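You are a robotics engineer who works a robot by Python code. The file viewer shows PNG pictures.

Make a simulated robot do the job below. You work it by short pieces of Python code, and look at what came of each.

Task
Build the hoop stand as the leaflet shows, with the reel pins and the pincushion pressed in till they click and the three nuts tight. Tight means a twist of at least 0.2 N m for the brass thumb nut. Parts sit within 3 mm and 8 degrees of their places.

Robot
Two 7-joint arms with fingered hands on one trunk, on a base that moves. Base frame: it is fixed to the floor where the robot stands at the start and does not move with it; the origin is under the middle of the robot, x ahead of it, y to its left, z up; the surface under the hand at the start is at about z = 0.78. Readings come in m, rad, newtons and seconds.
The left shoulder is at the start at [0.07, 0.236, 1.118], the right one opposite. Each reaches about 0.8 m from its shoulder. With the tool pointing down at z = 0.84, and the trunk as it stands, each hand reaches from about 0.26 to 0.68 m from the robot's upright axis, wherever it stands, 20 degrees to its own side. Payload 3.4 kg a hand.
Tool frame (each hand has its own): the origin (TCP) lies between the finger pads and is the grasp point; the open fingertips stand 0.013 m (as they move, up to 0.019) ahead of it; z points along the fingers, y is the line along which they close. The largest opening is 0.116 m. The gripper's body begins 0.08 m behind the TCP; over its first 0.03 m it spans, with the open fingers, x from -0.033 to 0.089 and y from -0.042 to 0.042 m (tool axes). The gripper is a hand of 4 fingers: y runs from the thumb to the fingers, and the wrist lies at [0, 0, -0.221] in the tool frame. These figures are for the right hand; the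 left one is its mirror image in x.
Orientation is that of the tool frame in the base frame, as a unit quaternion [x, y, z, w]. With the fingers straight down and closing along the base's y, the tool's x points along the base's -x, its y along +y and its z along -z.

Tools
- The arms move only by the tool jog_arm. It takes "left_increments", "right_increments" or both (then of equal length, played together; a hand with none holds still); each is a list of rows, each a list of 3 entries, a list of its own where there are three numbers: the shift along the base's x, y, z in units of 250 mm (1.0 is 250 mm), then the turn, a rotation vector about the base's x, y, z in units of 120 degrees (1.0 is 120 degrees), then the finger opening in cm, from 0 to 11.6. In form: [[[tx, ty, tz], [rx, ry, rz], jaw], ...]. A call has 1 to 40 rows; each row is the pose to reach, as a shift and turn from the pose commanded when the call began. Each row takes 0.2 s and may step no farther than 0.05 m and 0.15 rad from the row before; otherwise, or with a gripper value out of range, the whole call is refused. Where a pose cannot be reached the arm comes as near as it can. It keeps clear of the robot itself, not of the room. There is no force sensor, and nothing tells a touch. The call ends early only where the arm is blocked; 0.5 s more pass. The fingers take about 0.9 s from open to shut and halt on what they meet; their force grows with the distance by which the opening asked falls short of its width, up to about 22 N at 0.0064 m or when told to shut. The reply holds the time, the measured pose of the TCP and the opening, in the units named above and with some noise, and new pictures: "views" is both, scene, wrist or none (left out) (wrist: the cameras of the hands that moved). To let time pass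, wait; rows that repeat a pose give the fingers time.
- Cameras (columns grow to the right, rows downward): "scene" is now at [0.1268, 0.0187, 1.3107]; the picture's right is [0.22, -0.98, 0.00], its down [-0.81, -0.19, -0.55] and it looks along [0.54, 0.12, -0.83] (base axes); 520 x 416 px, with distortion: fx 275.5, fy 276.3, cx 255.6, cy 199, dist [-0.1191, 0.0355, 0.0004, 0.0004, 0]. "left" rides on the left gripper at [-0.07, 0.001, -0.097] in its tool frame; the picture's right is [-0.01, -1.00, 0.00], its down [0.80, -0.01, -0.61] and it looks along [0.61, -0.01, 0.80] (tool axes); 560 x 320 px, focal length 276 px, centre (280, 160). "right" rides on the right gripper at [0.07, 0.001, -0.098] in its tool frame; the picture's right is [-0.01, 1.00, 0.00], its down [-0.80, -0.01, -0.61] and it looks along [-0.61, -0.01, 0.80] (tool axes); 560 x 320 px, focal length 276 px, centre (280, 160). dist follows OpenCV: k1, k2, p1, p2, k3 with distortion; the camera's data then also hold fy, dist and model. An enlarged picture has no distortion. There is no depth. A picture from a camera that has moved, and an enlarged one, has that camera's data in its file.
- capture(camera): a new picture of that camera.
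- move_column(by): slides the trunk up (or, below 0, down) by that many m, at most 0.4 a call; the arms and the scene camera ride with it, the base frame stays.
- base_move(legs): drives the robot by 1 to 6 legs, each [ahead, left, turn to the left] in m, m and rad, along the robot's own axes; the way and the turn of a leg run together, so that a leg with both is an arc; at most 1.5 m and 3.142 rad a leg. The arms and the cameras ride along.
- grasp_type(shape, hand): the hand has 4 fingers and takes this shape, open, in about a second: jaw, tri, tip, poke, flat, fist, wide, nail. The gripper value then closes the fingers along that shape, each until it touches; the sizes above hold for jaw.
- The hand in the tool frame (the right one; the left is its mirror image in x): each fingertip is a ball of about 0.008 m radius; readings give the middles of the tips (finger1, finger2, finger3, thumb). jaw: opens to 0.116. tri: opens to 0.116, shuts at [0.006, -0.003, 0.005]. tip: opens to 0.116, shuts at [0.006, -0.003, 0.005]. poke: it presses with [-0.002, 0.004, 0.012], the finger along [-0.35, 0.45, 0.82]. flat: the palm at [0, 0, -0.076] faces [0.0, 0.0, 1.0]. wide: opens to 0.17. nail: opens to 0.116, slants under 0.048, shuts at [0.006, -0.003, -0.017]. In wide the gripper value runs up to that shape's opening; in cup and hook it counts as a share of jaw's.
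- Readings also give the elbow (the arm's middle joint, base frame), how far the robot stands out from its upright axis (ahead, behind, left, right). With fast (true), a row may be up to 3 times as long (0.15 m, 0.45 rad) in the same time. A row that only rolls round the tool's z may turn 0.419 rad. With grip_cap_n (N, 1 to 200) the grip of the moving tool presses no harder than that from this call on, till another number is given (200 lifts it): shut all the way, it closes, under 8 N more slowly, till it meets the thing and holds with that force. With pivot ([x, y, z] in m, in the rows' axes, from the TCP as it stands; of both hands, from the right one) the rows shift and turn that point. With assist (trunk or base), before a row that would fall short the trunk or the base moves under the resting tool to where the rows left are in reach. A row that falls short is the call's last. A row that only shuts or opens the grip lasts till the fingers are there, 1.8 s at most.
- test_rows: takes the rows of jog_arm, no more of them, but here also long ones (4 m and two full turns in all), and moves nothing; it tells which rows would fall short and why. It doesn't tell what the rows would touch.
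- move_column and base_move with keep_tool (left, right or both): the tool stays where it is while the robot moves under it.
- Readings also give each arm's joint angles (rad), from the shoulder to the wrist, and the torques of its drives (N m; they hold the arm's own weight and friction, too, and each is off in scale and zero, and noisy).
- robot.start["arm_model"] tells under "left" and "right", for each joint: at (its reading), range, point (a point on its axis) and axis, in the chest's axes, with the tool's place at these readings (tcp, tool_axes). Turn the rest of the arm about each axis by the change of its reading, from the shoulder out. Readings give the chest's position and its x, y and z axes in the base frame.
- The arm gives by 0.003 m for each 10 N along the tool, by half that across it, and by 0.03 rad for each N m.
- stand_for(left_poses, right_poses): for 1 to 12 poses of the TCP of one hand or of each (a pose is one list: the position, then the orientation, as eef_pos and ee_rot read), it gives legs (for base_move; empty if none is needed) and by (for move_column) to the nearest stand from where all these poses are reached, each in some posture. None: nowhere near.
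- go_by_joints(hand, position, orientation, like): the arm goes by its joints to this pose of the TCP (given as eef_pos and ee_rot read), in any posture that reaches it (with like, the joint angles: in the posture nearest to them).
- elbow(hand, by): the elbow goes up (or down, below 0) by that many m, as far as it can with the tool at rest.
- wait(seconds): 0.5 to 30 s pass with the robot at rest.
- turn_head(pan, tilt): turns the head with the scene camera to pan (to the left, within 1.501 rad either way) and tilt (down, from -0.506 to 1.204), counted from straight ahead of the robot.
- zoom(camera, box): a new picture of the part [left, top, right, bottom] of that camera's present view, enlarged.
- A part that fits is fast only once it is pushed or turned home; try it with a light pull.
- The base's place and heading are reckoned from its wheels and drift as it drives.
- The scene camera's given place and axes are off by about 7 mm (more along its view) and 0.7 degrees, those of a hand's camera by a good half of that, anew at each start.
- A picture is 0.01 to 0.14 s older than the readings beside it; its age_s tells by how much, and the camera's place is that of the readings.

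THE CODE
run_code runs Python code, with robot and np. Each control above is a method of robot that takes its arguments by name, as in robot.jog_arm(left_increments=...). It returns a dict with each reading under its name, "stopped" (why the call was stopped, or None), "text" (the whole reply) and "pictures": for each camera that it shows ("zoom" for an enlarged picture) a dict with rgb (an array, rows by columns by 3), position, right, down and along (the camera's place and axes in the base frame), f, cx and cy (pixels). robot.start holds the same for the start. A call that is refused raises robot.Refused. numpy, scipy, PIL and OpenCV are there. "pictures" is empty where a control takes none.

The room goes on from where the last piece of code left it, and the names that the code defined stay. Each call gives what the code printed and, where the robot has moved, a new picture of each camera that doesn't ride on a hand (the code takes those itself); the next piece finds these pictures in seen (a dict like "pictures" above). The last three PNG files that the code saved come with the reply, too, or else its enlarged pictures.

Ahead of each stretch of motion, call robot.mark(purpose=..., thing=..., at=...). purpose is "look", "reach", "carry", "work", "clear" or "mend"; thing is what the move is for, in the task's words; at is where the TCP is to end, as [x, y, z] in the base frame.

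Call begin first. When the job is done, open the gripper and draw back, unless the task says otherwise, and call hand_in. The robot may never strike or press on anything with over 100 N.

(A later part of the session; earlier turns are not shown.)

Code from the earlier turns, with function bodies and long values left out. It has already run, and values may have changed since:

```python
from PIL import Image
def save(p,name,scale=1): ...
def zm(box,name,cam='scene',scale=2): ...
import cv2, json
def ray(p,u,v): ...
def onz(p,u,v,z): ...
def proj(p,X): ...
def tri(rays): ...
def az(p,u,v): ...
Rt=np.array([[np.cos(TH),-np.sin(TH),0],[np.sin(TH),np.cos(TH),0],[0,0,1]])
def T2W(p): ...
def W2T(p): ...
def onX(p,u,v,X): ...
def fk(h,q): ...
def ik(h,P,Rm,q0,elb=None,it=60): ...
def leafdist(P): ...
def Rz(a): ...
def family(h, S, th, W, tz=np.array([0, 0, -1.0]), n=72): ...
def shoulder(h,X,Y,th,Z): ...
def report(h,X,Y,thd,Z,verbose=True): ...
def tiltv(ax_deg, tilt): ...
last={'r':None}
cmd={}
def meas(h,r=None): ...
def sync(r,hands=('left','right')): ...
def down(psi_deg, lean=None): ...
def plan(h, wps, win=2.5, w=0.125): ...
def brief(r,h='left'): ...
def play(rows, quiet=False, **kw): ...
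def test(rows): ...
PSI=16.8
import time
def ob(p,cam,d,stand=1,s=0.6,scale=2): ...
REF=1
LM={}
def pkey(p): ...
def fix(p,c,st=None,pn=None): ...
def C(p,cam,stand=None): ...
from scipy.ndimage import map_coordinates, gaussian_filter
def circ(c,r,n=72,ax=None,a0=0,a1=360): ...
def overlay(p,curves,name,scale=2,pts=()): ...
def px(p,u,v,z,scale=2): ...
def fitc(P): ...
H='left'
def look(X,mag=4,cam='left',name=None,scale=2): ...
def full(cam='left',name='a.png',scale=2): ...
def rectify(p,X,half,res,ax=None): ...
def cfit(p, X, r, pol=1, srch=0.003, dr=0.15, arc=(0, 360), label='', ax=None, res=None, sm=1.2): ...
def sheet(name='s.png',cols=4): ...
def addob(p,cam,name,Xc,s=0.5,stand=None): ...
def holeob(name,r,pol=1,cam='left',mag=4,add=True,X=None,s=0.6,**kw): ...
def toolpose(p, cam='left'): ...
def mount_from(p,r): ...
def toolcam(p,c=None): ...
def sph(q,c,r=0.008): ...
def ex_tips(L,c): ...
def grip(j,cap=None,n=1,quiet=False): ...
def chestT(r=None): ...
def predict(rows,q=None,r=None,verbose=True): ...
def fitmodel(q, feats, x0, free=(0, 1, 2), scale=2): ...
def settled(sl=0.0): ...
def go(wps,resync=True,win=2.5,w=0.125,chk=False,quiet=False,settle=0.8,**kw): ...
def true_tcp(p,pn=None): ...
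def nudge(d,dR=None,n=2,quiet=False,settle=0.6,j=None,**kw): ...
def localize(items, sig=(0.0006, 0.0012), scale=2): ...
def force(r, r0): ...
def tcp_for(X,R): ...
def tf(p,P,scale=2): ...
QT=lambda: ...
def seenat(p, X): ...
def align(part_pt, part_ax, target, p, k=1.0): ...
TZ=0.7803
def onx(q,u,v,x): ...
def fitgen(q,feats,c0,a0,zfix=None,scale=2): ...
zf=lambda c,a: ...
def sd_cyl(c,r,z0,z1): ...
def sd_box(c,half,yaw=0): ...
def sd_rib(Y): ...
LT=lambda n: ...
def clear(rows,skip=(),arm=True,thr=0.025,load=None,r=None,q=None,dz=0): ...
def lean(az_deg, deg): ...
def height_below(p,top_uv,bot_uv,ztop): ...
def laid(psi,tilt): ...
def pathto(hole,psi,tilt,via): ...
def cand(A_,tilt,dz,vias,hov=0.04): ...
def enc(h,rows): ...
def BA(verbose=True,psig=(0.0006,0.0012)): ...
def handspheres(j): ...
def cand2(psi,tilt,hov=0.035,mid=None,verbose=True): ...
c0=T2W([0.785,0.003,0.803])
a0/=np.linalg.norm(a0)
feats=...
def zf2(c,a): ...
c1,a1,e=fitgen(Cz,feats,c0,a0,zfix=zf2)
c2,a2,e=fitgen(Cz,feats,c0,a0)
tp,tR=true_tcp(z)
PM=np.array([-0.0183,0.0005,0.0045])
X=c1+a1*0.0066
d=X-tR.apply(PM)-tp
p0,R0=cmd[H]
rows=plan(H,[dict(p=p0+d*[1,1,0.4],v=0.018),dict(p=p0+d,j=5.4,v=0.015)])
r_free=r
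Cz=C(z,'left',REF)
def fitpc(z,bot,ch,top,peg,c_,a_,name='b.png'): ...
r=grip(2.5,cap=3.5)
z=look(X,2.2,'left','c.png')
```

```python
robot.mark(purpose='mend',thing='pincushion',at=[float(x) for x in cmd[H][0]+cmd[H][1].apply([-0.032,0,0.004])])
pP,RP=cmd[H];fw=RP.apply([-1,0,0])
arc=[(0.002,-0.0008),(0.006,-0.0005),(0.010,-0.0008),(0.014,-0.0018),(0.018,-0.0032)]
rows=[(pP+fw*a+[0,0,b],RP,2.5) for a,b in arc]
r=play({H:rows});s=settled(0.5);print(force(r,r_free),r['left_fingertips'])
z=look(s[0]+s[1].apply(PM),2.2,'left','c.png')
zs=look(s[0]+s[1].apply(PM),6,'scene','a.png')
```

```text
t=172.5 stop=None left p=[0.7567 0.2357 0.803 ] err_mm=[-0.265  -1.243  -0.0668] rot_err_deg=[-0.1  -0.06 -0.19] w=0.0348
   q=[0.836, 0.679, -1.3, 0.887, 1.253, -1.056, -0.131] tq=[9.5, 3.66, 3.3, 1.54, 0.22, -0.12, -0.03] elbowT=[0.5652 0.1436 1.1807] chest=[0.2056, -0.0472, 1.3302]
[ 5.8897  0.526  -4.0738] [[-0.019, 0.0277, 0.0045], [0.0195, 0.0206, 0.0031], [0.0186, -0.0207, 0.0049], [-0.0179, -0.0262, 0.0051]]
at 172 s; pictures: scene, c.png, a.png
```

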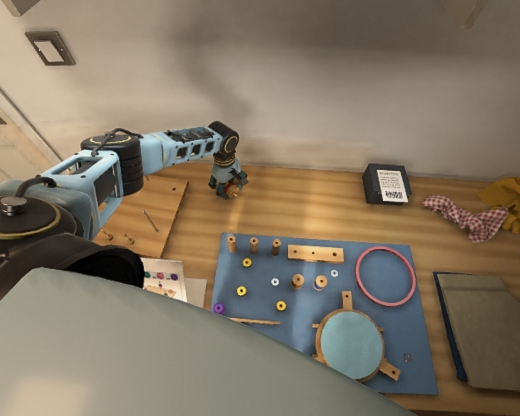

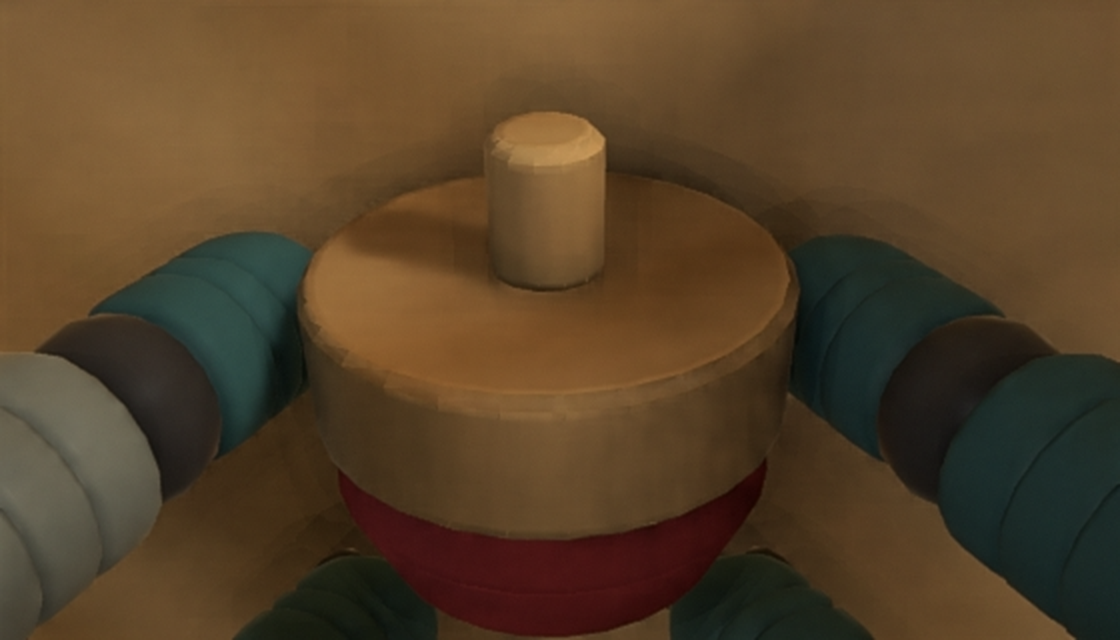

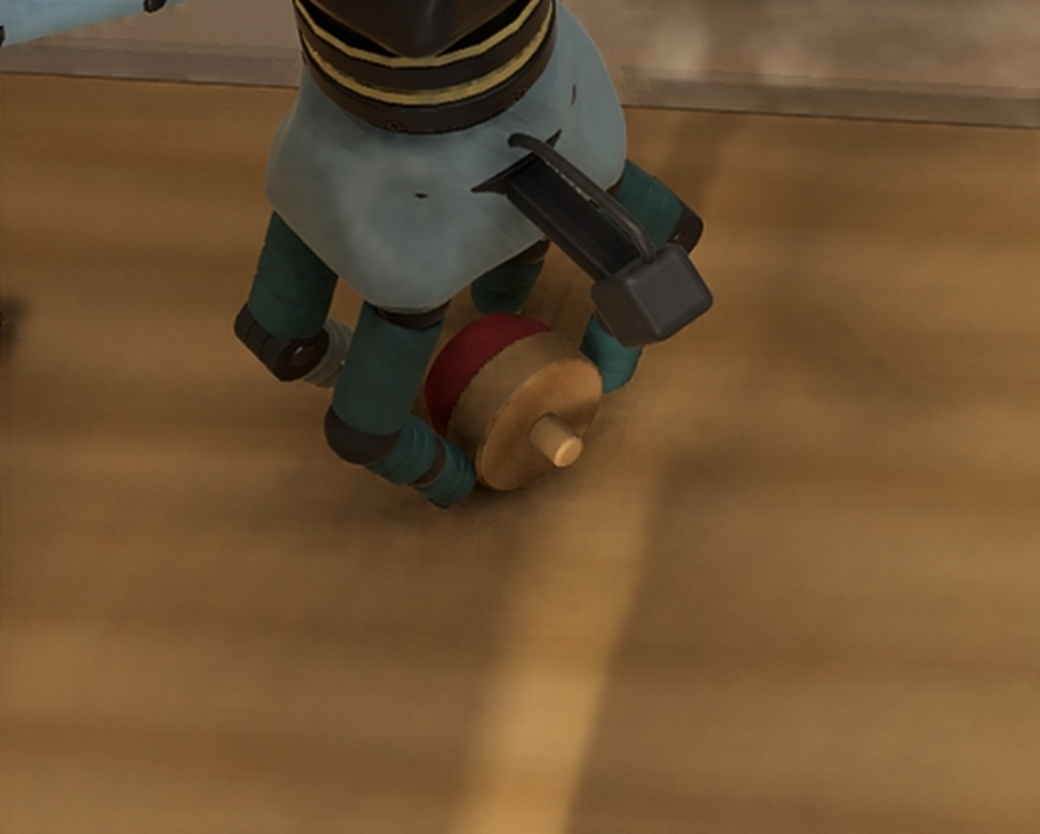

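```python
cT,aT=fitpc(z,[(480,179),(625,176),(311,285),(790,280),(550,394),(430,375),(675,373)],[(550,418),(430,401),(675,399),(301,295),(799,292)],[(550,540),(430,520),(675,519),(322,438)],[(545,112),(499,131),(591,130),(545,149)],[-0.025,0,0.0045],[1,0,0.05])
def lowest(p,R,c=None,a=None):
    c=cT if c is None else c;a=aT if a is None else a
    P=np.vstack([circ(c,0.021,ax=a),circ(c+a*0.001,0.022,ax=a),circ(c+a*0.0128,0.022,ax=a),circ(c-a*0.012,0.004,ax=a),circ(c-a*0.011,0.0048,ax=a)])
    return (R.apply(P)+p)[:,2].min()
p0,R0=cmd[H];mid=cT+aT*0.0066
print('now lowest',lowest(*s)-TZ, 'cmd',lowest(p0,R0)-TZ)
Xm=p0+R0.apply(mid)
def pose_for(Xxy,R,clr):
    p=np.r_[Xxy[:2],0.8]-R.apply(mid);p[2]+=TZ+clr-lowest(p,R);return p,R
rows=[]
tgt=T2W([0.765,-0.005,0])
n=9
for k in range(1,n+1):
    u=k/n;u=u*u*(3-2*u)*0.5+u*0.5
    ps=45.4+u*(85-45.4);R=down(PSI+ps,lean(ps-180,50*u))
    rows.append((*pose_for(Xm*(1-u)+tgt*u,R,0.0008+0.005*min(1,k/2,(n-k)/2.5)),2.5))
print([round(np.linalg.norm((rows[i+1][1]*rows[i][1].inv()).as_rotvec()),3) for i in range(n-1)])
qe=clear(rows,skip=('pc',),thr=0.04);print(test({H:rows}))
print(rows[-1][1].apply(aT)@Rt)
```

```text
bottom [-24.3896   1.4094   2.7276] axis [ 0.9993 -0.0188  0.0325] mid [-17.7943   1.2857   2.9424] rms 1.16
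now lowest -0.0016944030777196195 cmd -0.002361880955908835
[np.float64(0.113), np.float64(0.136), np.float64(0.15), np.float64(0.154), np.float64(0.15), np.float64(0.136), np.float64(0.113), np.float64(0.081)]
9 rows; table 10mm(f-1-1,8)
   ik err 0.0293 joint margin 0.0 end q [ 0.9  -0.07 -1.56  0.03  0.71 -1.44  0.79] elbow [ 0.516  -0.0518  1.1627]
left hand would fall short: row 9 (row 9: the arm is stretched; short by 0.004 m and 0.105 rad; the last pose is in reach with the trunk moved by -0.15 m; with assist the robot looks for a place from which the rows are in reach)
left fingertips at the last pose, as now bent (base frame): [[0.759, 0.222, 0.797], [0.748, 0.243, 0.828], [0.706, 0.235, 0.827], [0.706, 0.212, 0.798]]
[0.0395 0.6664 0.7446]
at 172 s; pictures: scene, b.png
```

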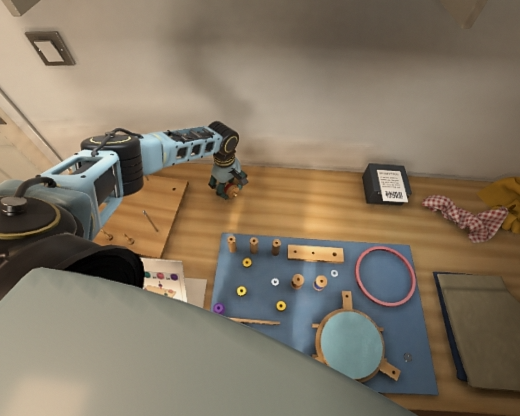

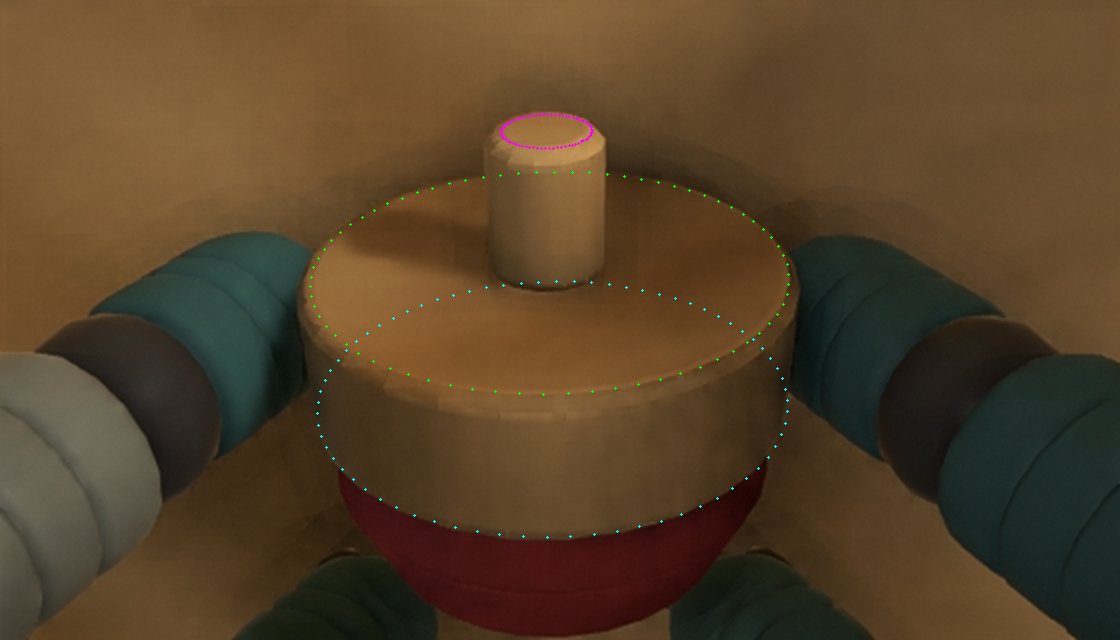

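```python
def tiprows(tx,ty,psf,L=50,n=9):
    rows=[];tgt=T2W([tx,ty,0])
    for k in range(1,n+1):
        u=k/n;u=u*u*(3-2*u)*0.4+u*0.6
        ps=45.4+u*(psf-45.4);R=down(PSI+ps,lean(ps-180,L*u))
        rows.append((*pose_for(Xm*(1-u)+tgt*u,R,-0.0005+0.005*min(1,k/2,(n-k)/2.5)),2.5))
    return rows
for tx,ty,psf in [(0.73,0.02,55),(0.735,0.035,60)]:
    rows=tiprows(tx,ty,psf)
    qe=clear(rows,skip=('pc',),thr=0.04);print(test({H:rows}).split('\n')[0])
    R2=down(PSI+psf,lean(psf,35.2));cb=T2W([tx,ty,TZ+0.0127])
    clear([(cb+R2.apply([0,0,-0.0145-0.04]),R2,5.4),(cb+R2.apply([0,0,-0.0145]),R2,5.4)],q=qe,skip=('pc',),thr=0.04)
```

```text
9 rows; table 9mm(f-1-1,8), mat 21mm(cam,8), sp1 38mm(body,8)
   ik err 0.0 joint margin 0.44 end q [ 0.8   0.52 -1.66  1.17  0.41 -1.56  0.91] elbow [0.5513 0.1058 1.1535]
every row is in reach
2 rows; table 2mm(f1-1,1), wall 17mm(wrist,0)
   ik err 0.0019 joint margin 0.16 end q [ 0.82  0.53 -1.25  0.2   2.05 -1.34 -0.82] elbow [0.5627 0.1042 1.1676]
9 rows; table 9mm(f-1-1,8), mat 29mm(cam,8)
   ik err 0.0 joint margin 0.44 end q [ 0.8   0.52 -1.64  1.12  0.46 -1.56  0.93] elbow [0.5523 0.1052 1.1546]
every row is in reach
2 rows; table 2mm(f1-1,1), wall 24mm(wrist,0)
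   ik err 0.0001 joint margin 0.21 end q [ 0.79  0.58 -1.22  0.24  2.08 -1.32 -0.78] elbow [0.5602 0.1207 1.1675]
at 172 s; pictures: scene
```

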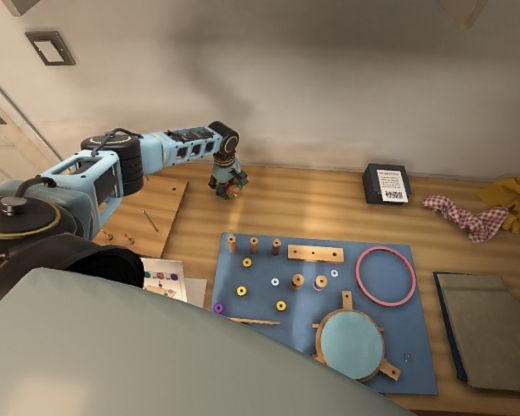

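```python
for tx,ty,psf in [(0.705,0.05,65),(0.70,0.06,72),(0.71,0.06,75)]:
    rows=tiprows(tx,ty,psf,n=10)
    qe=clear(rows,skip=('pc',),thr=0.04)
    R2=down(PSI+psf,lean(psf,35.2));cb=T2W([tx,ty,TZ+0.0127])
    clear([(cb+R2.apply([0,0,-0.0145-0.04]),R2,5.4),(cb+R2.apply([0,0,-0.0145]),R2,5.4)],q=qe,skip=('pc',),thr=0.05)
```

```text
10 rows; table 9mm(f-1-1,9), mat 18mm(cam,9), sp1 26mm(body,9), sp2 40mm(cam,9)
   ik err 0.0 joint margin 0.37 end q [ 0.76  0.57 -1.62  1.22  0.48 -1.64  1.02] elbow [0.5485 0.1212 1.1531]
2 rows; table 2mm(f1-1,1), plate 41mm(f1-1,1)
   ik err 0.0 joint margin 0.69 end q [ 0.62  0.91 -1.24  0.83  2.16 -1.09 -0.55] elbow [0.5337 0.212  1.1836]
10 rows; table 9mm(f-1-1,9), mat 21mm(cam,9), sp1 30mm(body,9)
   ik err 0.0 joint margin 0.34 end q [ 0.76  0.56 -1.59  1.17  0.55 -1.66  1.06] elbow [0.5486 0.1185 1.1526]
2 rows; table 2mm(f1-1,1), plate 37mm(f1-1,1)
   ik err 0.0 joint margin 0.63 end q [ 0.55  1.   -1.22  0.96  2.22 -0.98 -0.47] elbow [0.5219 0.2352 1.1916]
10 rows; table 9mm(f-1-1,9), mat 31mm(cam,9)
   ik err 0.0 joint margin 0.36 end q [ 0.78  0.52 -1.58  1.08  0.59 -1.65  1.05] elbow [0.5504 0.1075 1.1527]
2 rows; table 2mm(f1-1,1), plate 38mm(f1-1,1)
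   ik err 0.0 joint margin 0.63 end q [ 0.54  0.99 -1.19  0.93  2.22 -0.98 -0.44] elbow [0.5216 0.233  1.1888]
at 172 s; pictures: none, as the robot has not moved
```

```python
rows=tiprows(0.71,0.06,75,n=10)
print(test({H:rows}).split('\n')[0])
robot.mark(purpose='mend',thing='pincushion',at=[float(x) for x in rows[-1][0]])
r=play({H:rows});s=settled(0.5);print(r['left_fingertips'],lowest(*s)-TZ)
z=look(s[0]+s[1].apply(PM),2.2,'left','c.png')
zs=look(s[0]+s[1].apply(PM),6,'scene','a.png')
```

```text
every row is in reach
t=175.7 stop=None left p=[0.6612 0.2699 0.8151] err_mm=[ 0.4186 -1.8907  0.8451] rot_err_deg=[-0.02 -0.21 -0.02] w=0.0345
   q=[0.777, 0.525, -1.576, 1.086, 0.579, -1.656, 1.061] tq=[9.52, 2.08, 3.14, 0.75, -0.28, -0.26, -0.03] elbowT=[0.549  0.1091 1.1505] chest=[0.2054, -0.0474, 1.3313]
[[-0.019, 0.0277, 0.0045], [0.0195, 0.0206, 0.0031], [0.0188, -0.0198, 0.0041], [-0.0179, -0.0262, 0.0051]] -1.8648110409968943e-05
at 176 s; pictures: scene, c.png, a.png
```

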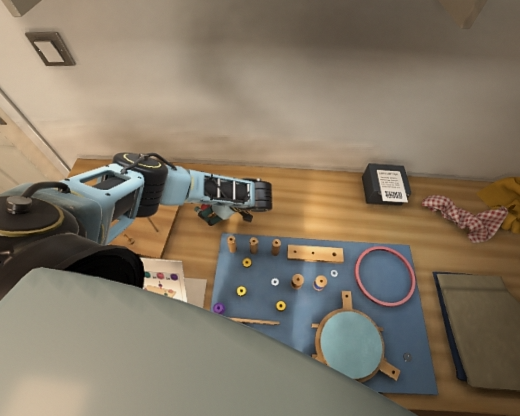

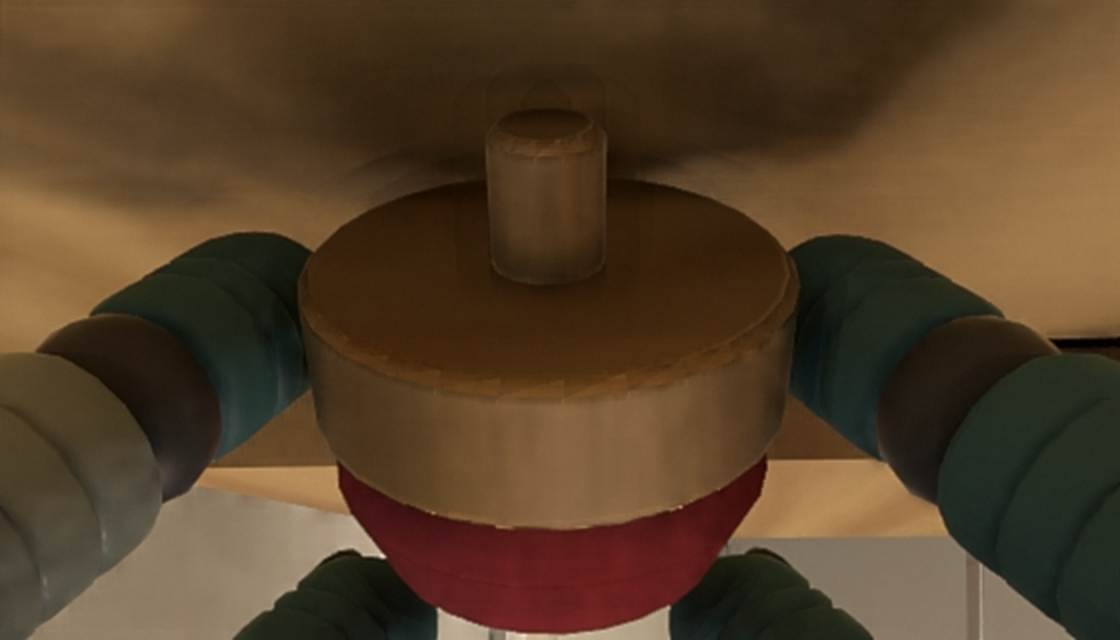

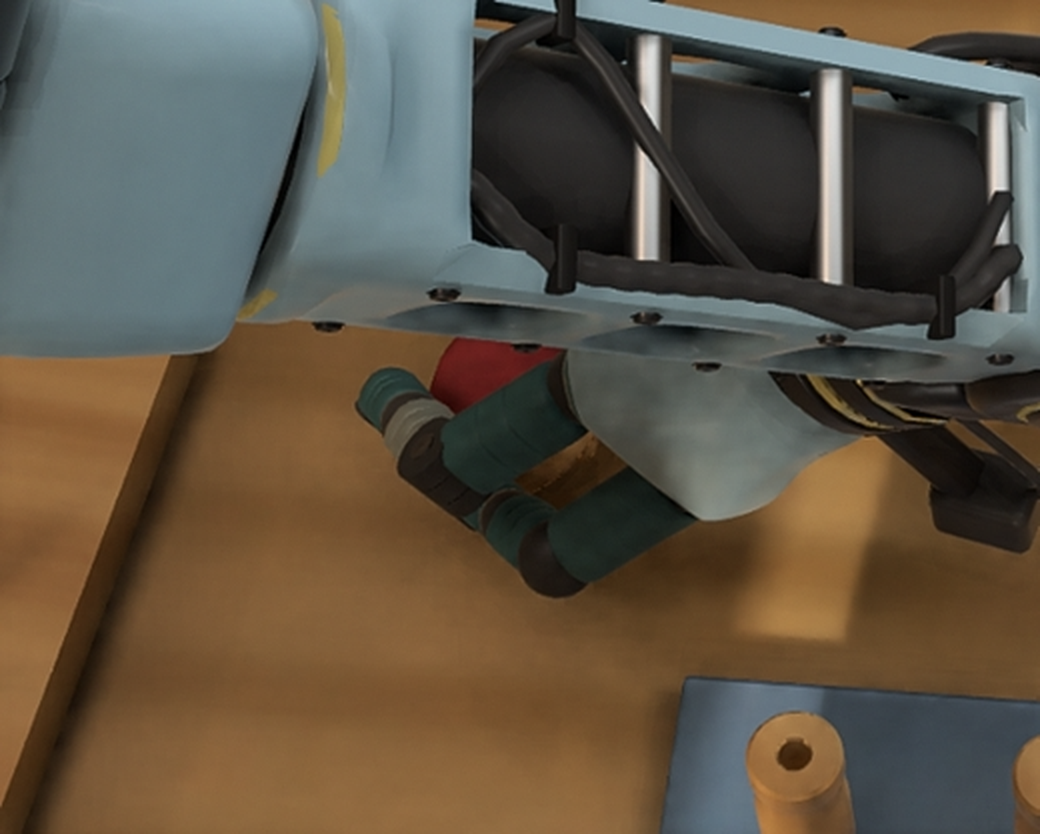

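```python
r=grip(5.6);s=settled(1.0)
z=look(s[0]+s[1].apply(PM),2.2,'left','c.png')
time.sleep(1.0)
z2=look(s[0]+s[1].apply(PM),2.2,'left','b.png')
```

```text
t=176.8 stop=None left p=[0.6611 0.2703 0.815 ] err_mm=[ 0.3186 -1.4907  0.7451] rot_err_deg=[-0.02 -0.21 -0.02] w=0.0563
   q=[0.775, 0.527, -1.576, 1.089, 0.578, -1.658, 1.061] tq=[10.26, 2.41, 3.26, 1.18, -0.28, -0.52, -0.04] elbowT=[0.5506 0.1117 1.1516] chest=[0.2057, -0.0471, 1.3313]
   tips [[-0.0189, 0.0364, 0.0037], [0.0189, 0.0357, 0.0041], [0.0191, -0.0346, 0.0053], [-0.0188, -0.0362, 0.0044]]
at 177 s; pictures: scene, c.png, b.png
```

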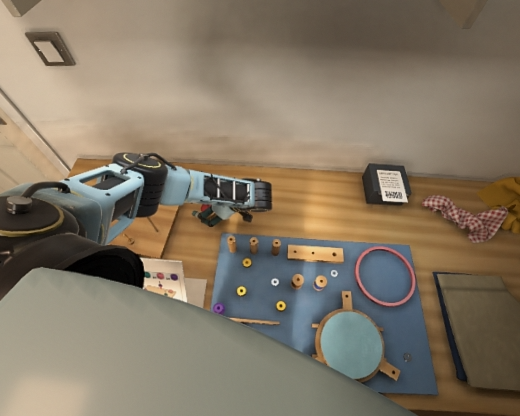

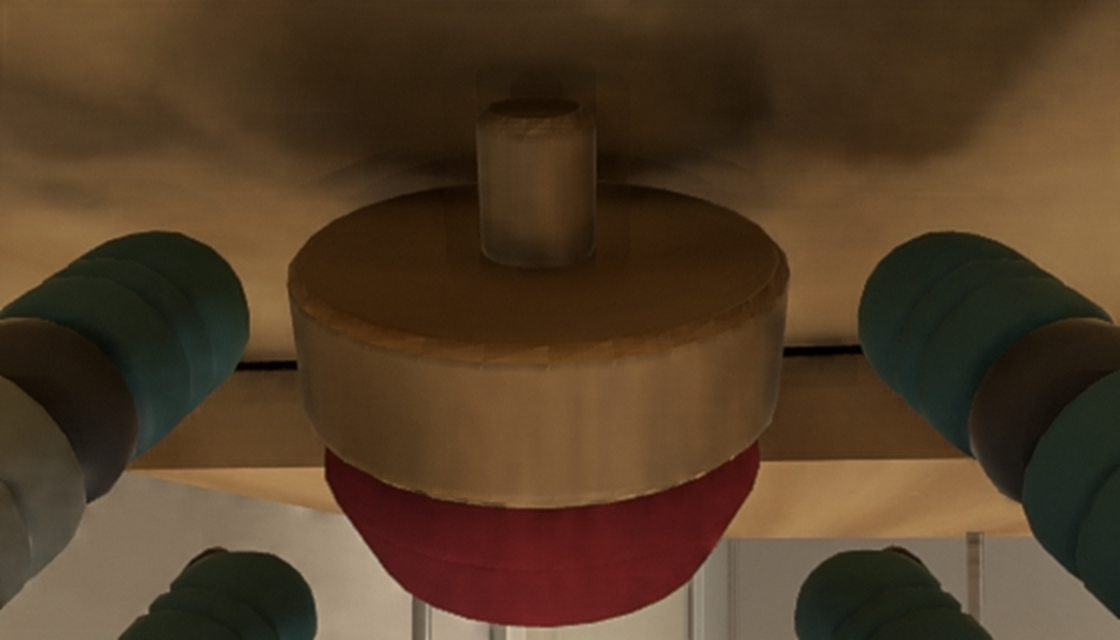

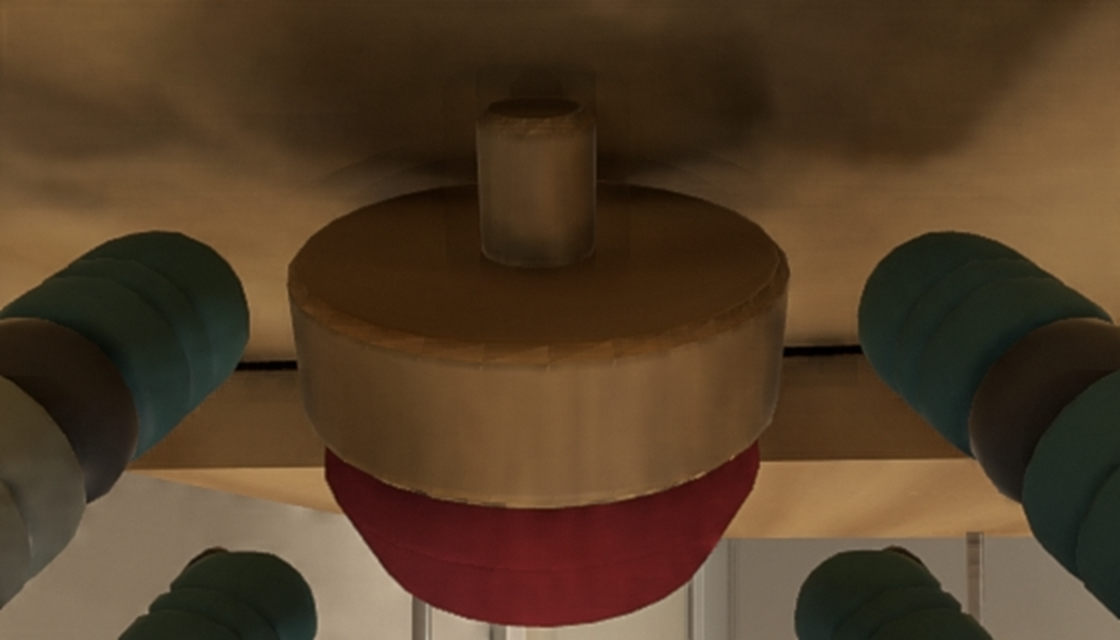

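```python
cT,aT=fitpc(z,[(470,187),(615,184),(298,265),(780,262),(540,345),(420,334),(660,332)],[(540,367),(420,355),(660,353),(289,278),(789,274)],[(542,509),(420,491),(665,490),(312,420)],[(535,98),(489,109),(580,107),(535,119)],[-0.025,0,0.0045],[1,0,-0.05])
tp,tR=true_tcp(z)
cW=tp+tR.apply(cT);aW=tR.apply(aT);print(W2T(cW),aW@Rt,np.degrees(np.arccos(aW[2])),lowest(tp,tR)-TZ)
psf=np.degrees(np.arctan2(*(aW@Rt)[[1,0]]));tl=np.degrees(np.arccos(aW[2]))
cW[2]+=TZ-lowest(tp,tR)
p0,R0=cmd[H];off=p0-tp
R2=down(PSI+psf,lean(psf,tl));g2=cW+aW*(0.0100+0.0045)
rows=plan(H,[dict(p=cW+[0,0,0.03]+off,R=down(PSI+psf,lean(psf,-5))),dict(p=g2+aW*0.012+off,R=R2)],w=0.14)
qe=clear(rows,skip=('pc',),thr=0.04);print(test({H:rows}).split('\n')[0]);clear([(g2,R2,5.6)],q=qe,skip=('pc',))
```

```text
bottom [-25.488    2.281    3.6222] axis [ 0.9964 -0.0195 -0.0825] mid [-18.9118   2.1526   3.0778] rms 1.1
[0.7073 0.054  0.7928] [0.1274 0.5619 0.8173] 35.183134364134865 0.0003462110127732121
14 rows; table 9mm(f-1-1,0), mat 34mm(cam,0)
   ik err 0.0 joint margin 0.37 end q [ 0.43  1.01 -1.01  0.99  2.11 -0.98 -0.36] elbow [0.5107 0.2433 1.188 ]
every row is in reach
1 rows; table 1mm(f1-1,0)
   ik err 0.0 joint margin 0.76 end q [ 0.43  0.98 -1.01  0.98  2.1  -0.96 -0.36] elbow [0.5104 0.2383 1.1822]
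at 177 s; pictures: scene, b.png
```

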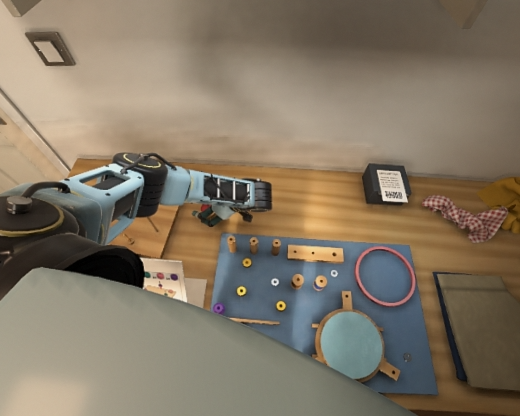

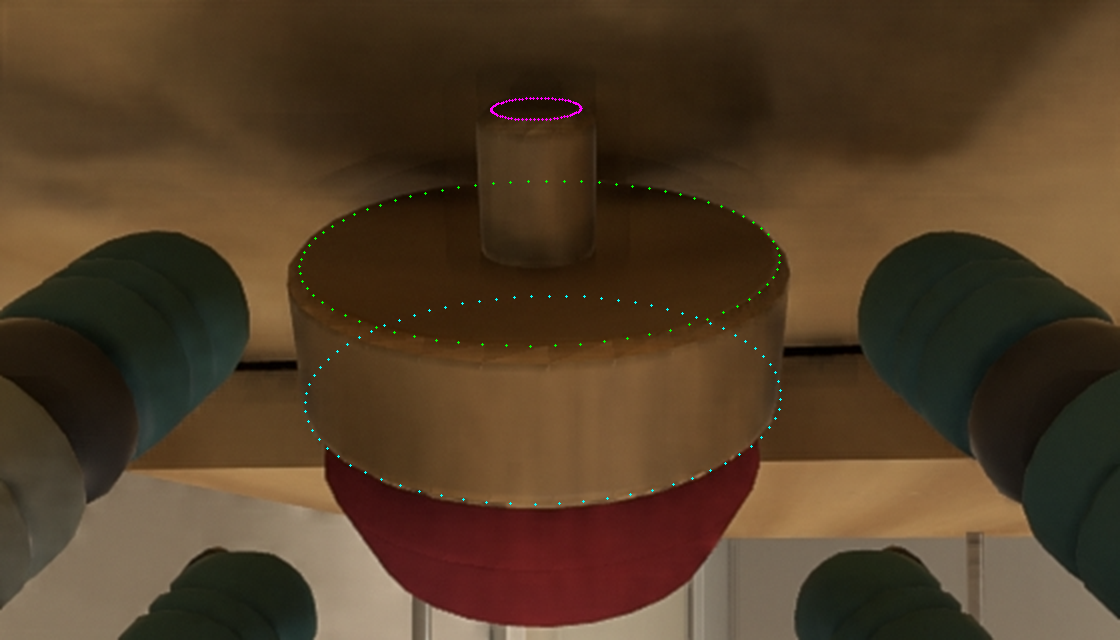

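```python
robot.mark(purpose='reach',thing='pincushion',at=[float(x) for x in g2])
r=play({H:rows});s=settled(0.6)
z=look(cW+aW*0.012,2.2,'left','c.png')
Cz=C(z,'left',REF)
overlay(Cz,[circ(cW+aW*0.001,0.022,ax=aW),circ(cW+aW*0.0128,0.022,ax=aW)],'b.png');print(r['left_fingertips'])
```

```text
t=180.7 stop=None left p=[0.6628 0.2744 0.8142] err_mm=[0.3025 0.868  0.5005] rot_err_deg=[ 0.27 -0.31  0.33] w=0.0561
   q=[0.401, 1.023, -0.977, 1.03, 2.091, -0.967, -0.34] tq=[6.62, 8.98, 3.98, 1.09, 0.32, -0.1, 0.03] elbowT=[0.5085 0.2483 1.1902] chest=[0.2061, -0.046, 1.3321]
[[-0.0187, 0.0365, 0.0048], [0.0183, 0.0358, 0.004], [0.0193, -0.0362, 0.0056], [-0.0188, -0.0362, 0.0044]]
at 181 s; pictures: scene, c.png, b.png
```

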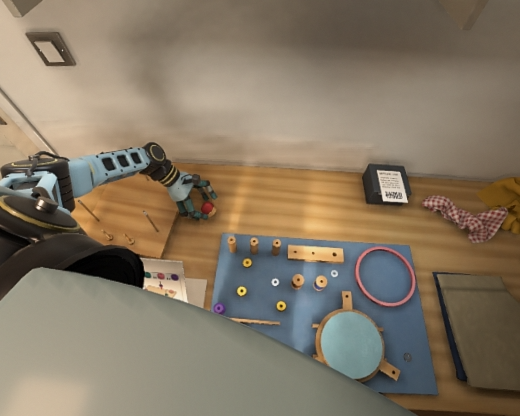

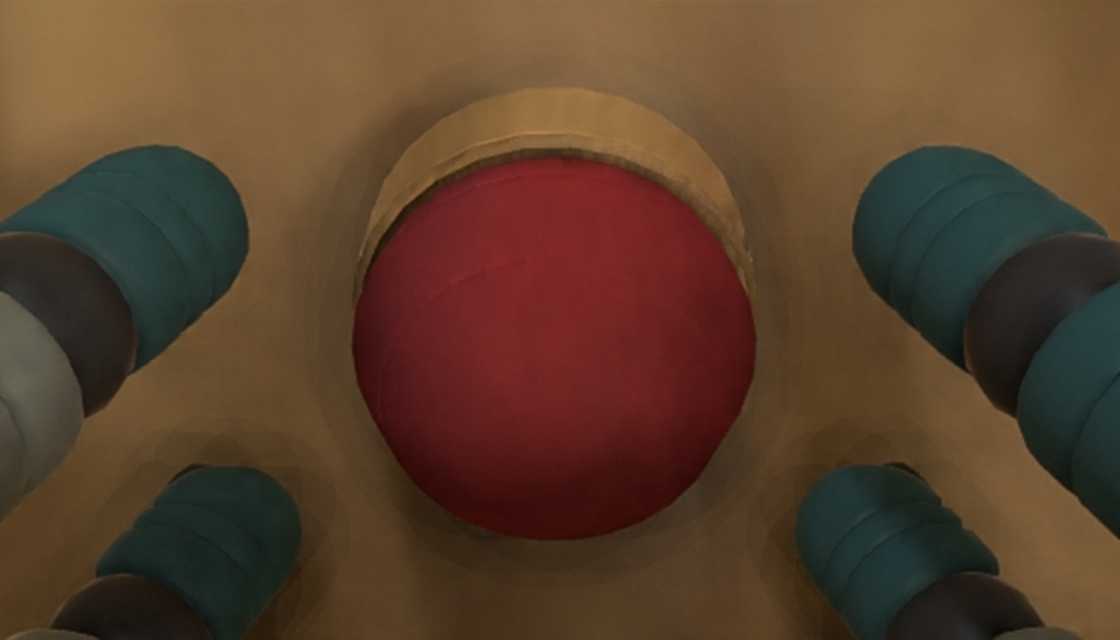

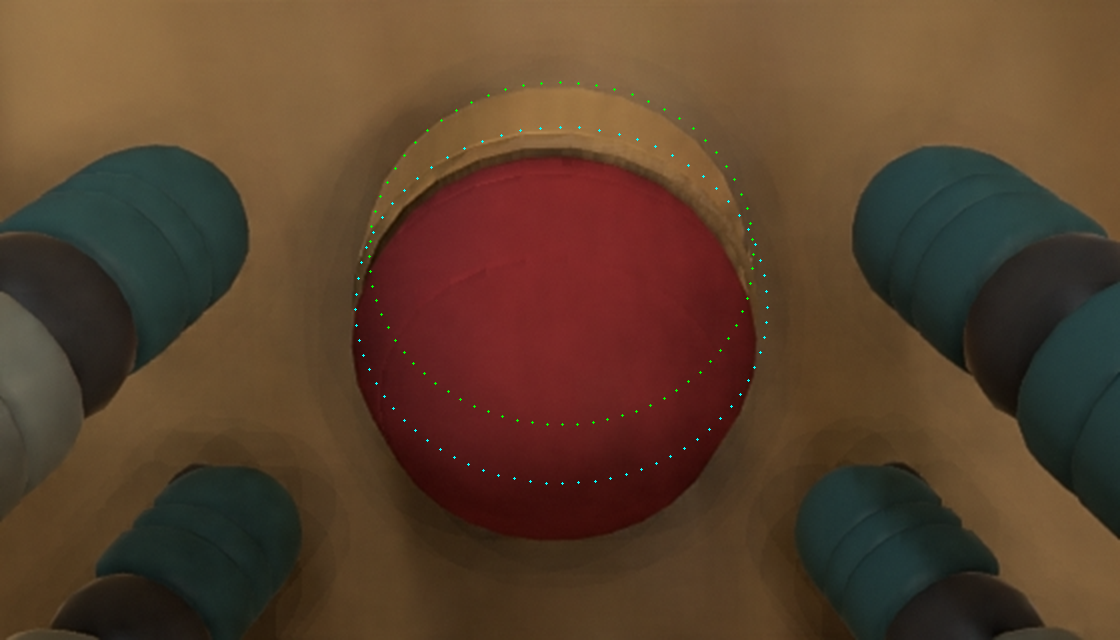

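```python
Xc=cW+aW*0.0128;uv=seenat(z,Xc)+[-7.5,6]
tp,tR=localize([(z,Xc,uv)])
print('bottom in tool',tR.inv().apply(cW-tp)*1000)
d=g2-tR.apply([0.0003,0.0005,0])-tp;print(d)
r=nudge(d,n=3,j=4.8)
z=look(cW+aW*0.012,2.2,'left','a.png');r_free=last['r']
r=grip(0,cap=7)
z=look(cW+aW*0.012,2.2,'left','c.png')
```

```text
pose error mm/mrad [-0.63 -0.59  0.03 -0.31  0.33 -0.02] res [ 0.4 -0.3]
bottom in tool [-1.5638  0.1311 28.0324]
[ 0.0005 -0.0093 -0.01  ]
t=181.9 stop=None left p=[0.6621 0.2648 0.8053] err_mm=[-0.9038  0.5453  1.6143] rot_err_deg=[ 0.27 -0.16  0.28] w=0.0477
   q=[0.405, 0.984, -0.983, 1.007, 2.073, -0.953, -0.337] tq=[5.56, 7.31, 2.63, 1.14, 0.06, -0.12, 0.01] elbowT=[0.51   0.2395 1.1822] chest=[0.2054, -0.0469, 1.3323]
   settled [0.6611 0.2645 0.8042] err_mm [-1.95  0.26  0.53] [ 0.33 -0.32  0.35]
t=183.5 stop=None left p=[0.6628 0.2638 0.8046] err_mm=[-0.2038 -0.4547  0.9143] rot_err_deg=[ 0.11 -0.16  0.28] w=0.0265
   q=[0.407, 0.984, -0.983, 1.007, 2.073, -0.953, -0.337] tq=[5.03, 7.67, 2.95, 0.22, 0.03, -0.07, -0.06] elbowT=[0.5059 0.2417 1.1804] chest=[0.2057, -0.0473, 1.3321]
   tips [[-0.0185, 0.0183, 0.0043], [0.0184, 0.0193, 0.0042], [0.0189, -0.0215, 0.0035], [-0.0195, -0.0196, 0.0039]]
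at 184 s; pictures: scene, a.png, c.png
```

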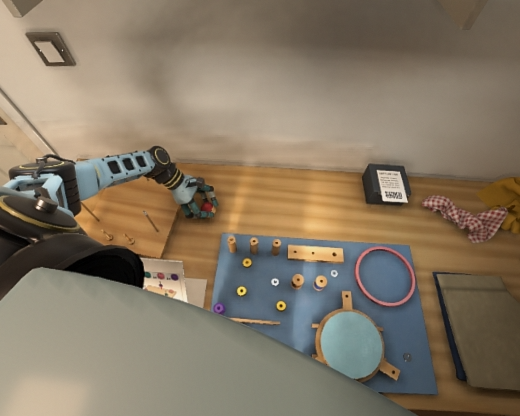

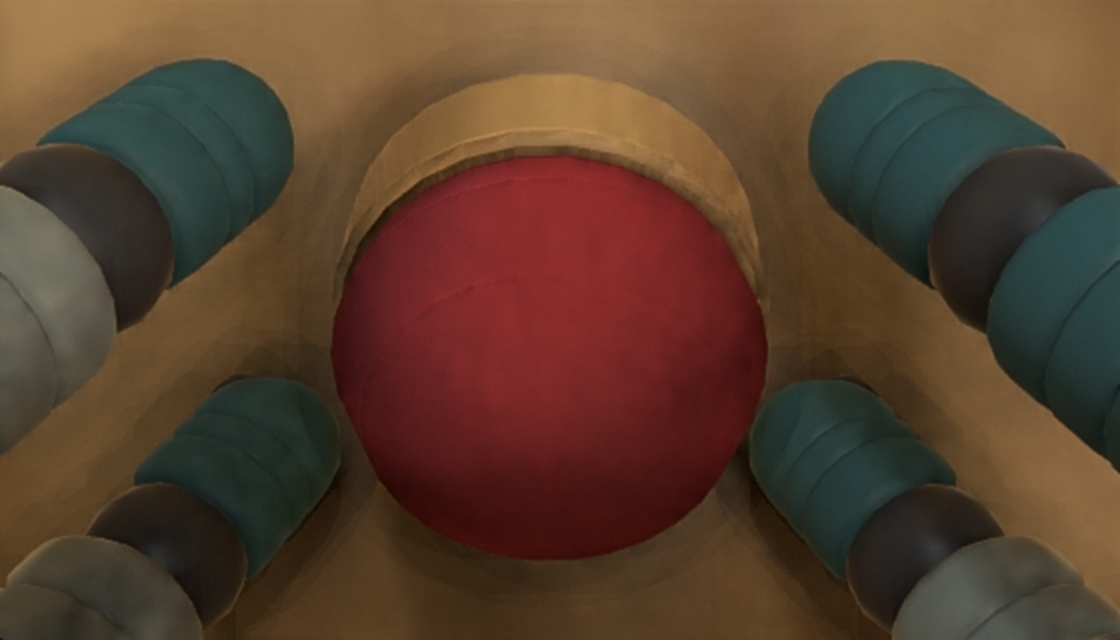

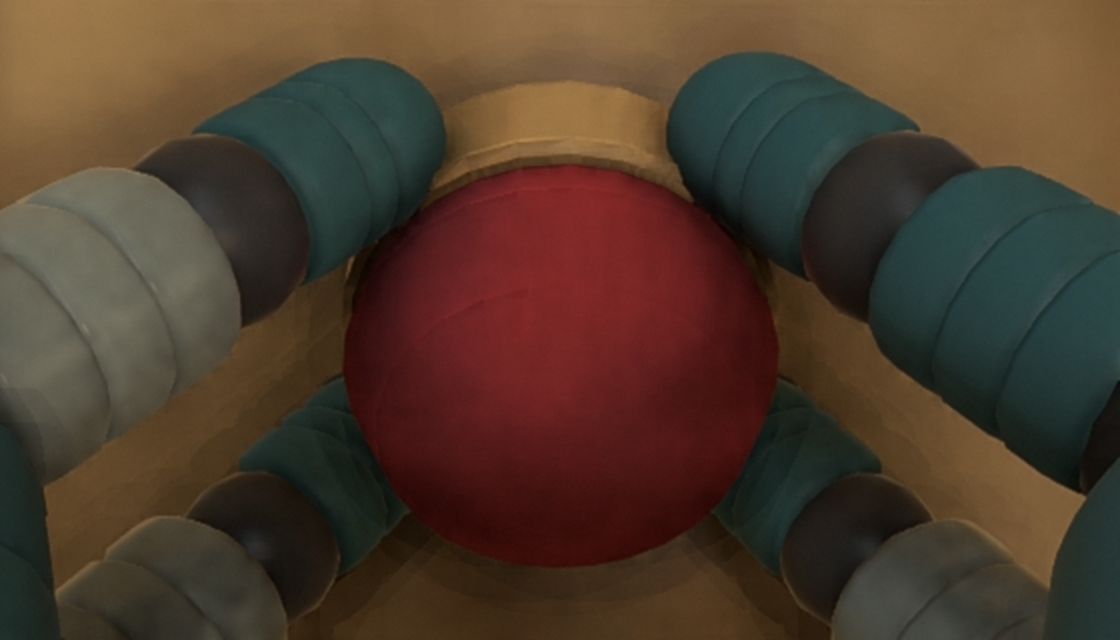

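```python
zg=z
p0,R0=cmd[H];Rh=down(PSI+90)
seat=LM['pch']+[0,0,0.0150]
PCLOAD=np.array([[0,0,0.0,0.022],[0,0,0.022,0.005]])
rows=plan(H,[dict(p=p0+[0,0,0.03],v=0.012),dict(p=T2W([0.755,0.15,0.885]),R=down(PSI+88,lean(88,5)),v=0.03),dict(p=seat+[0,0,0.068],R=Rh,v=0.025)],w=0.1)
qe=clear(rows,skip=('pc',),load=PCLOAD,thr=0.04);clear([(seat,Rh,2.6),(seat,Rh,5)],q=qe,skip=('pc',),thr=0.04)
t=test({H:rows}).split('\n')[0];print(t)
if t.startswith('every'):
    robot.mark(purpose='carry',thing='pincushion',at=[float(x) for x in seat])
    r=play({H:rows});s=settled(0.6);r_free=r
    pf=full('left','a.png')
    z=look(s[0]+s[1].apply([0,0,0.02]),2.2,'left','c.png');print(seenat(z,LM['pch']),r['left_fingertips'])
    zs=look(s[0]+[0,0,-0.03],6,'scene','b.png')
```

```text
13 rows; table 3mm(load,0)
   ik err 0.0 joint margin 0.79 end q [ 0.68  1.22 -1.14  1.24  1.43 -1.09  0.42] elbow [0.5231 0.2693 1.2483]
2 rows; plate 3mm(f-1-1,1), table 21mm(f-1-1,1)
   ik err 0.0 joint margin 0.93 end q [ 0.64  1.03 -1.16  0.97  1.43 -0.97  0.32] elbow [0.5323 0.2357 1.2088]
every row is in reach
t=186.7 stop=None left p=[0.6906 0.4024 0.8816] err_mm=[-0.464   0.0284 -0.1331] rot_err_deg=[-0.07 -0.09  0.03] w=0.0256
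   q=[0.675, 1.239, -1.145, 1.274, 1.433, -1.079, 0.443] tq=[7.99, 7.94, 4.83, 0.01, 0.04, 0.04, 0.0] elbowT=[0.5263 0.2739 1.2488] chest=[0.2057, -0.0453, 1.3329]
[540.3573 109.1258] [[-0.019, 0.0167, 0.0045], [0.0192, 0.0212, 0.0036], [0.0192, -0.0229, 0.0037], [-0.0195, -0.0196, 0.0039]]
at 187 s; pictures: scene, a.png, c.png, b.png
```

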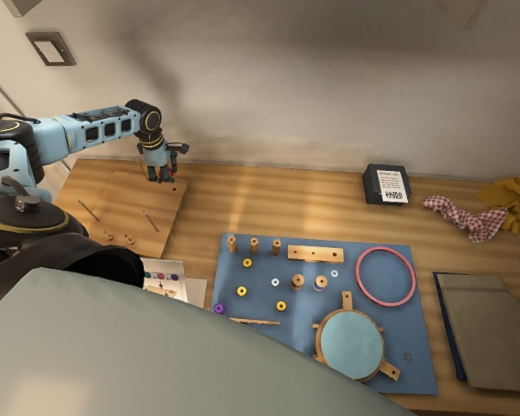

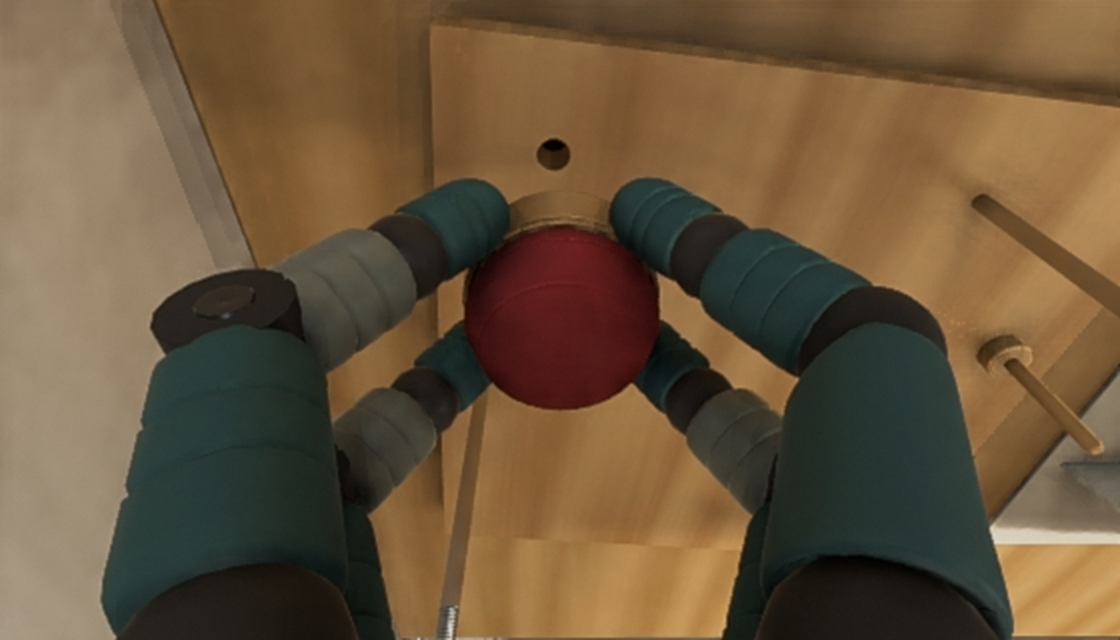

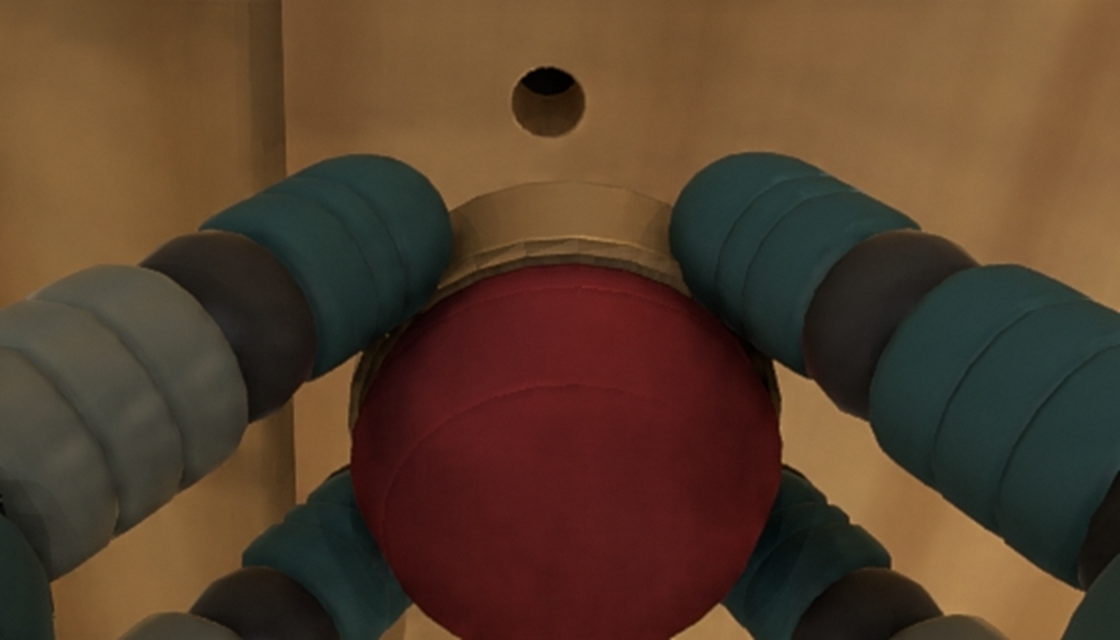

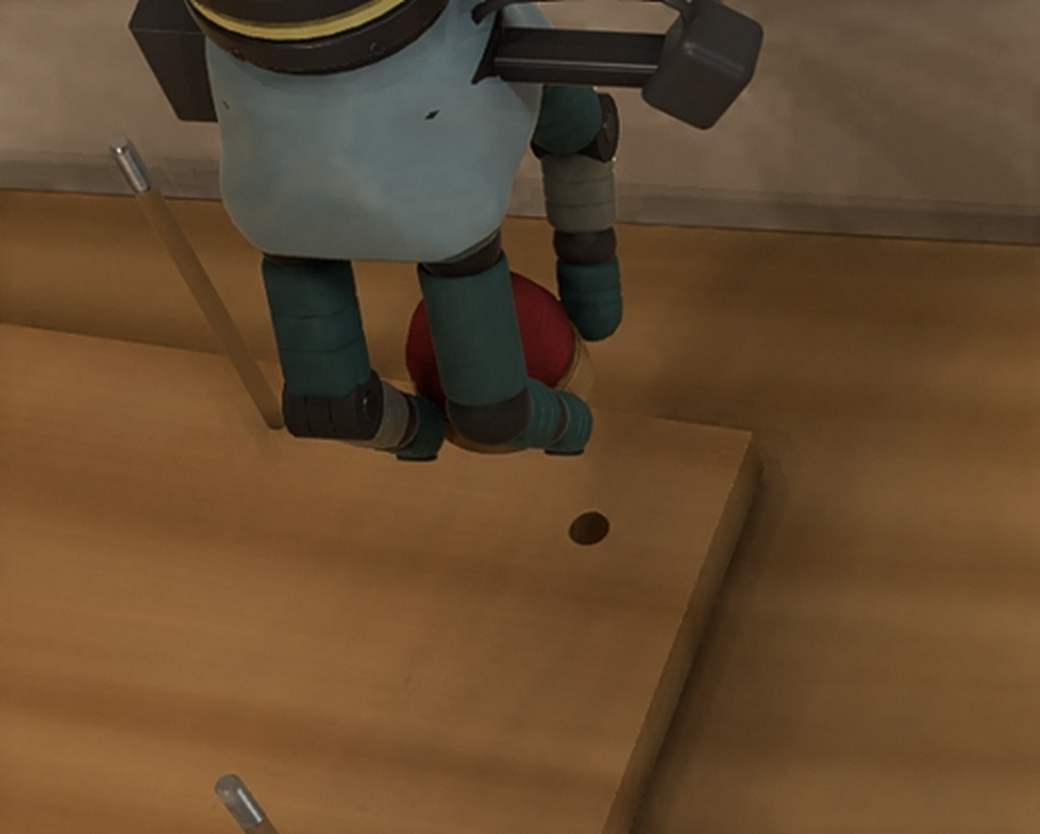

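```python
q=toolcam(z)
zb=look(s[0]+s[1].apply([0,0,0.0]),2.2,'left','a.png')
def same(p,ref,name,scale=2):
    # resample picture p of a hand camera into the frame of ref (both taken by the same camera)
    h,w=ref['rgb'].shape[:2];k=p['f']/ref['f']
    M=np.array([[k,0,p['cx']-k*ref['cx']],[0,k,p['cy']-k*ref['cy']]])
    return cv2.warpAffine(p['rgb'],M,(w,h),flags=cv2.INTER_CUBIC|cv2.WARP_INVERSE_MAP)
import cv2
im=same(zb,zg,'')
g=lambda x:cv2.cvtColor(x,cv2.COLOR_RGB2GRAY).astype(float)
def edges(x):
    x=np.sqrt(x.astype(float)+4);e=np.sqrt((gaussian_filter(x,(1,1,0),order=(1,0,0))**2+gaussian_filter(x,(1,1,0),order=(0,1,0))**2).sum(-1));return np.clip(e/np.percentile(e,97),0,1)*255
E=np.stack([edges(zg['rgb']),edges(im),edges(im)],-1).astype(np.uint8)
Image.fromarray(E).resize((1120,640),Image.LANCZOS).save('b.png')
feats=[(0.022,0.001,[(567,181),(480,198),(650,196)]),(0.022,0.0125,[(566,238),(480,255),(650,253),(350,420),(779,400)])]
c,a,e=fitgen(q,feats,[0,0,0.015],[0,0,-1],zfix=lambda c,a:np.hypot(a[0],a[1])*0.01+1e-9);print(c*1000,a,e)
overlay(q,[circ(c+a*0.001,0.022,ax=a),circ(c+a*0.0125,0.022,ax=a)],'c.png')
```

```text
[ 3.1678 -0.3401 16.6323] [ 0.0232 -0.002  -0.9997] 0.631229525372077
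at 187 s; pictures: a.png, b.png, c.png
```

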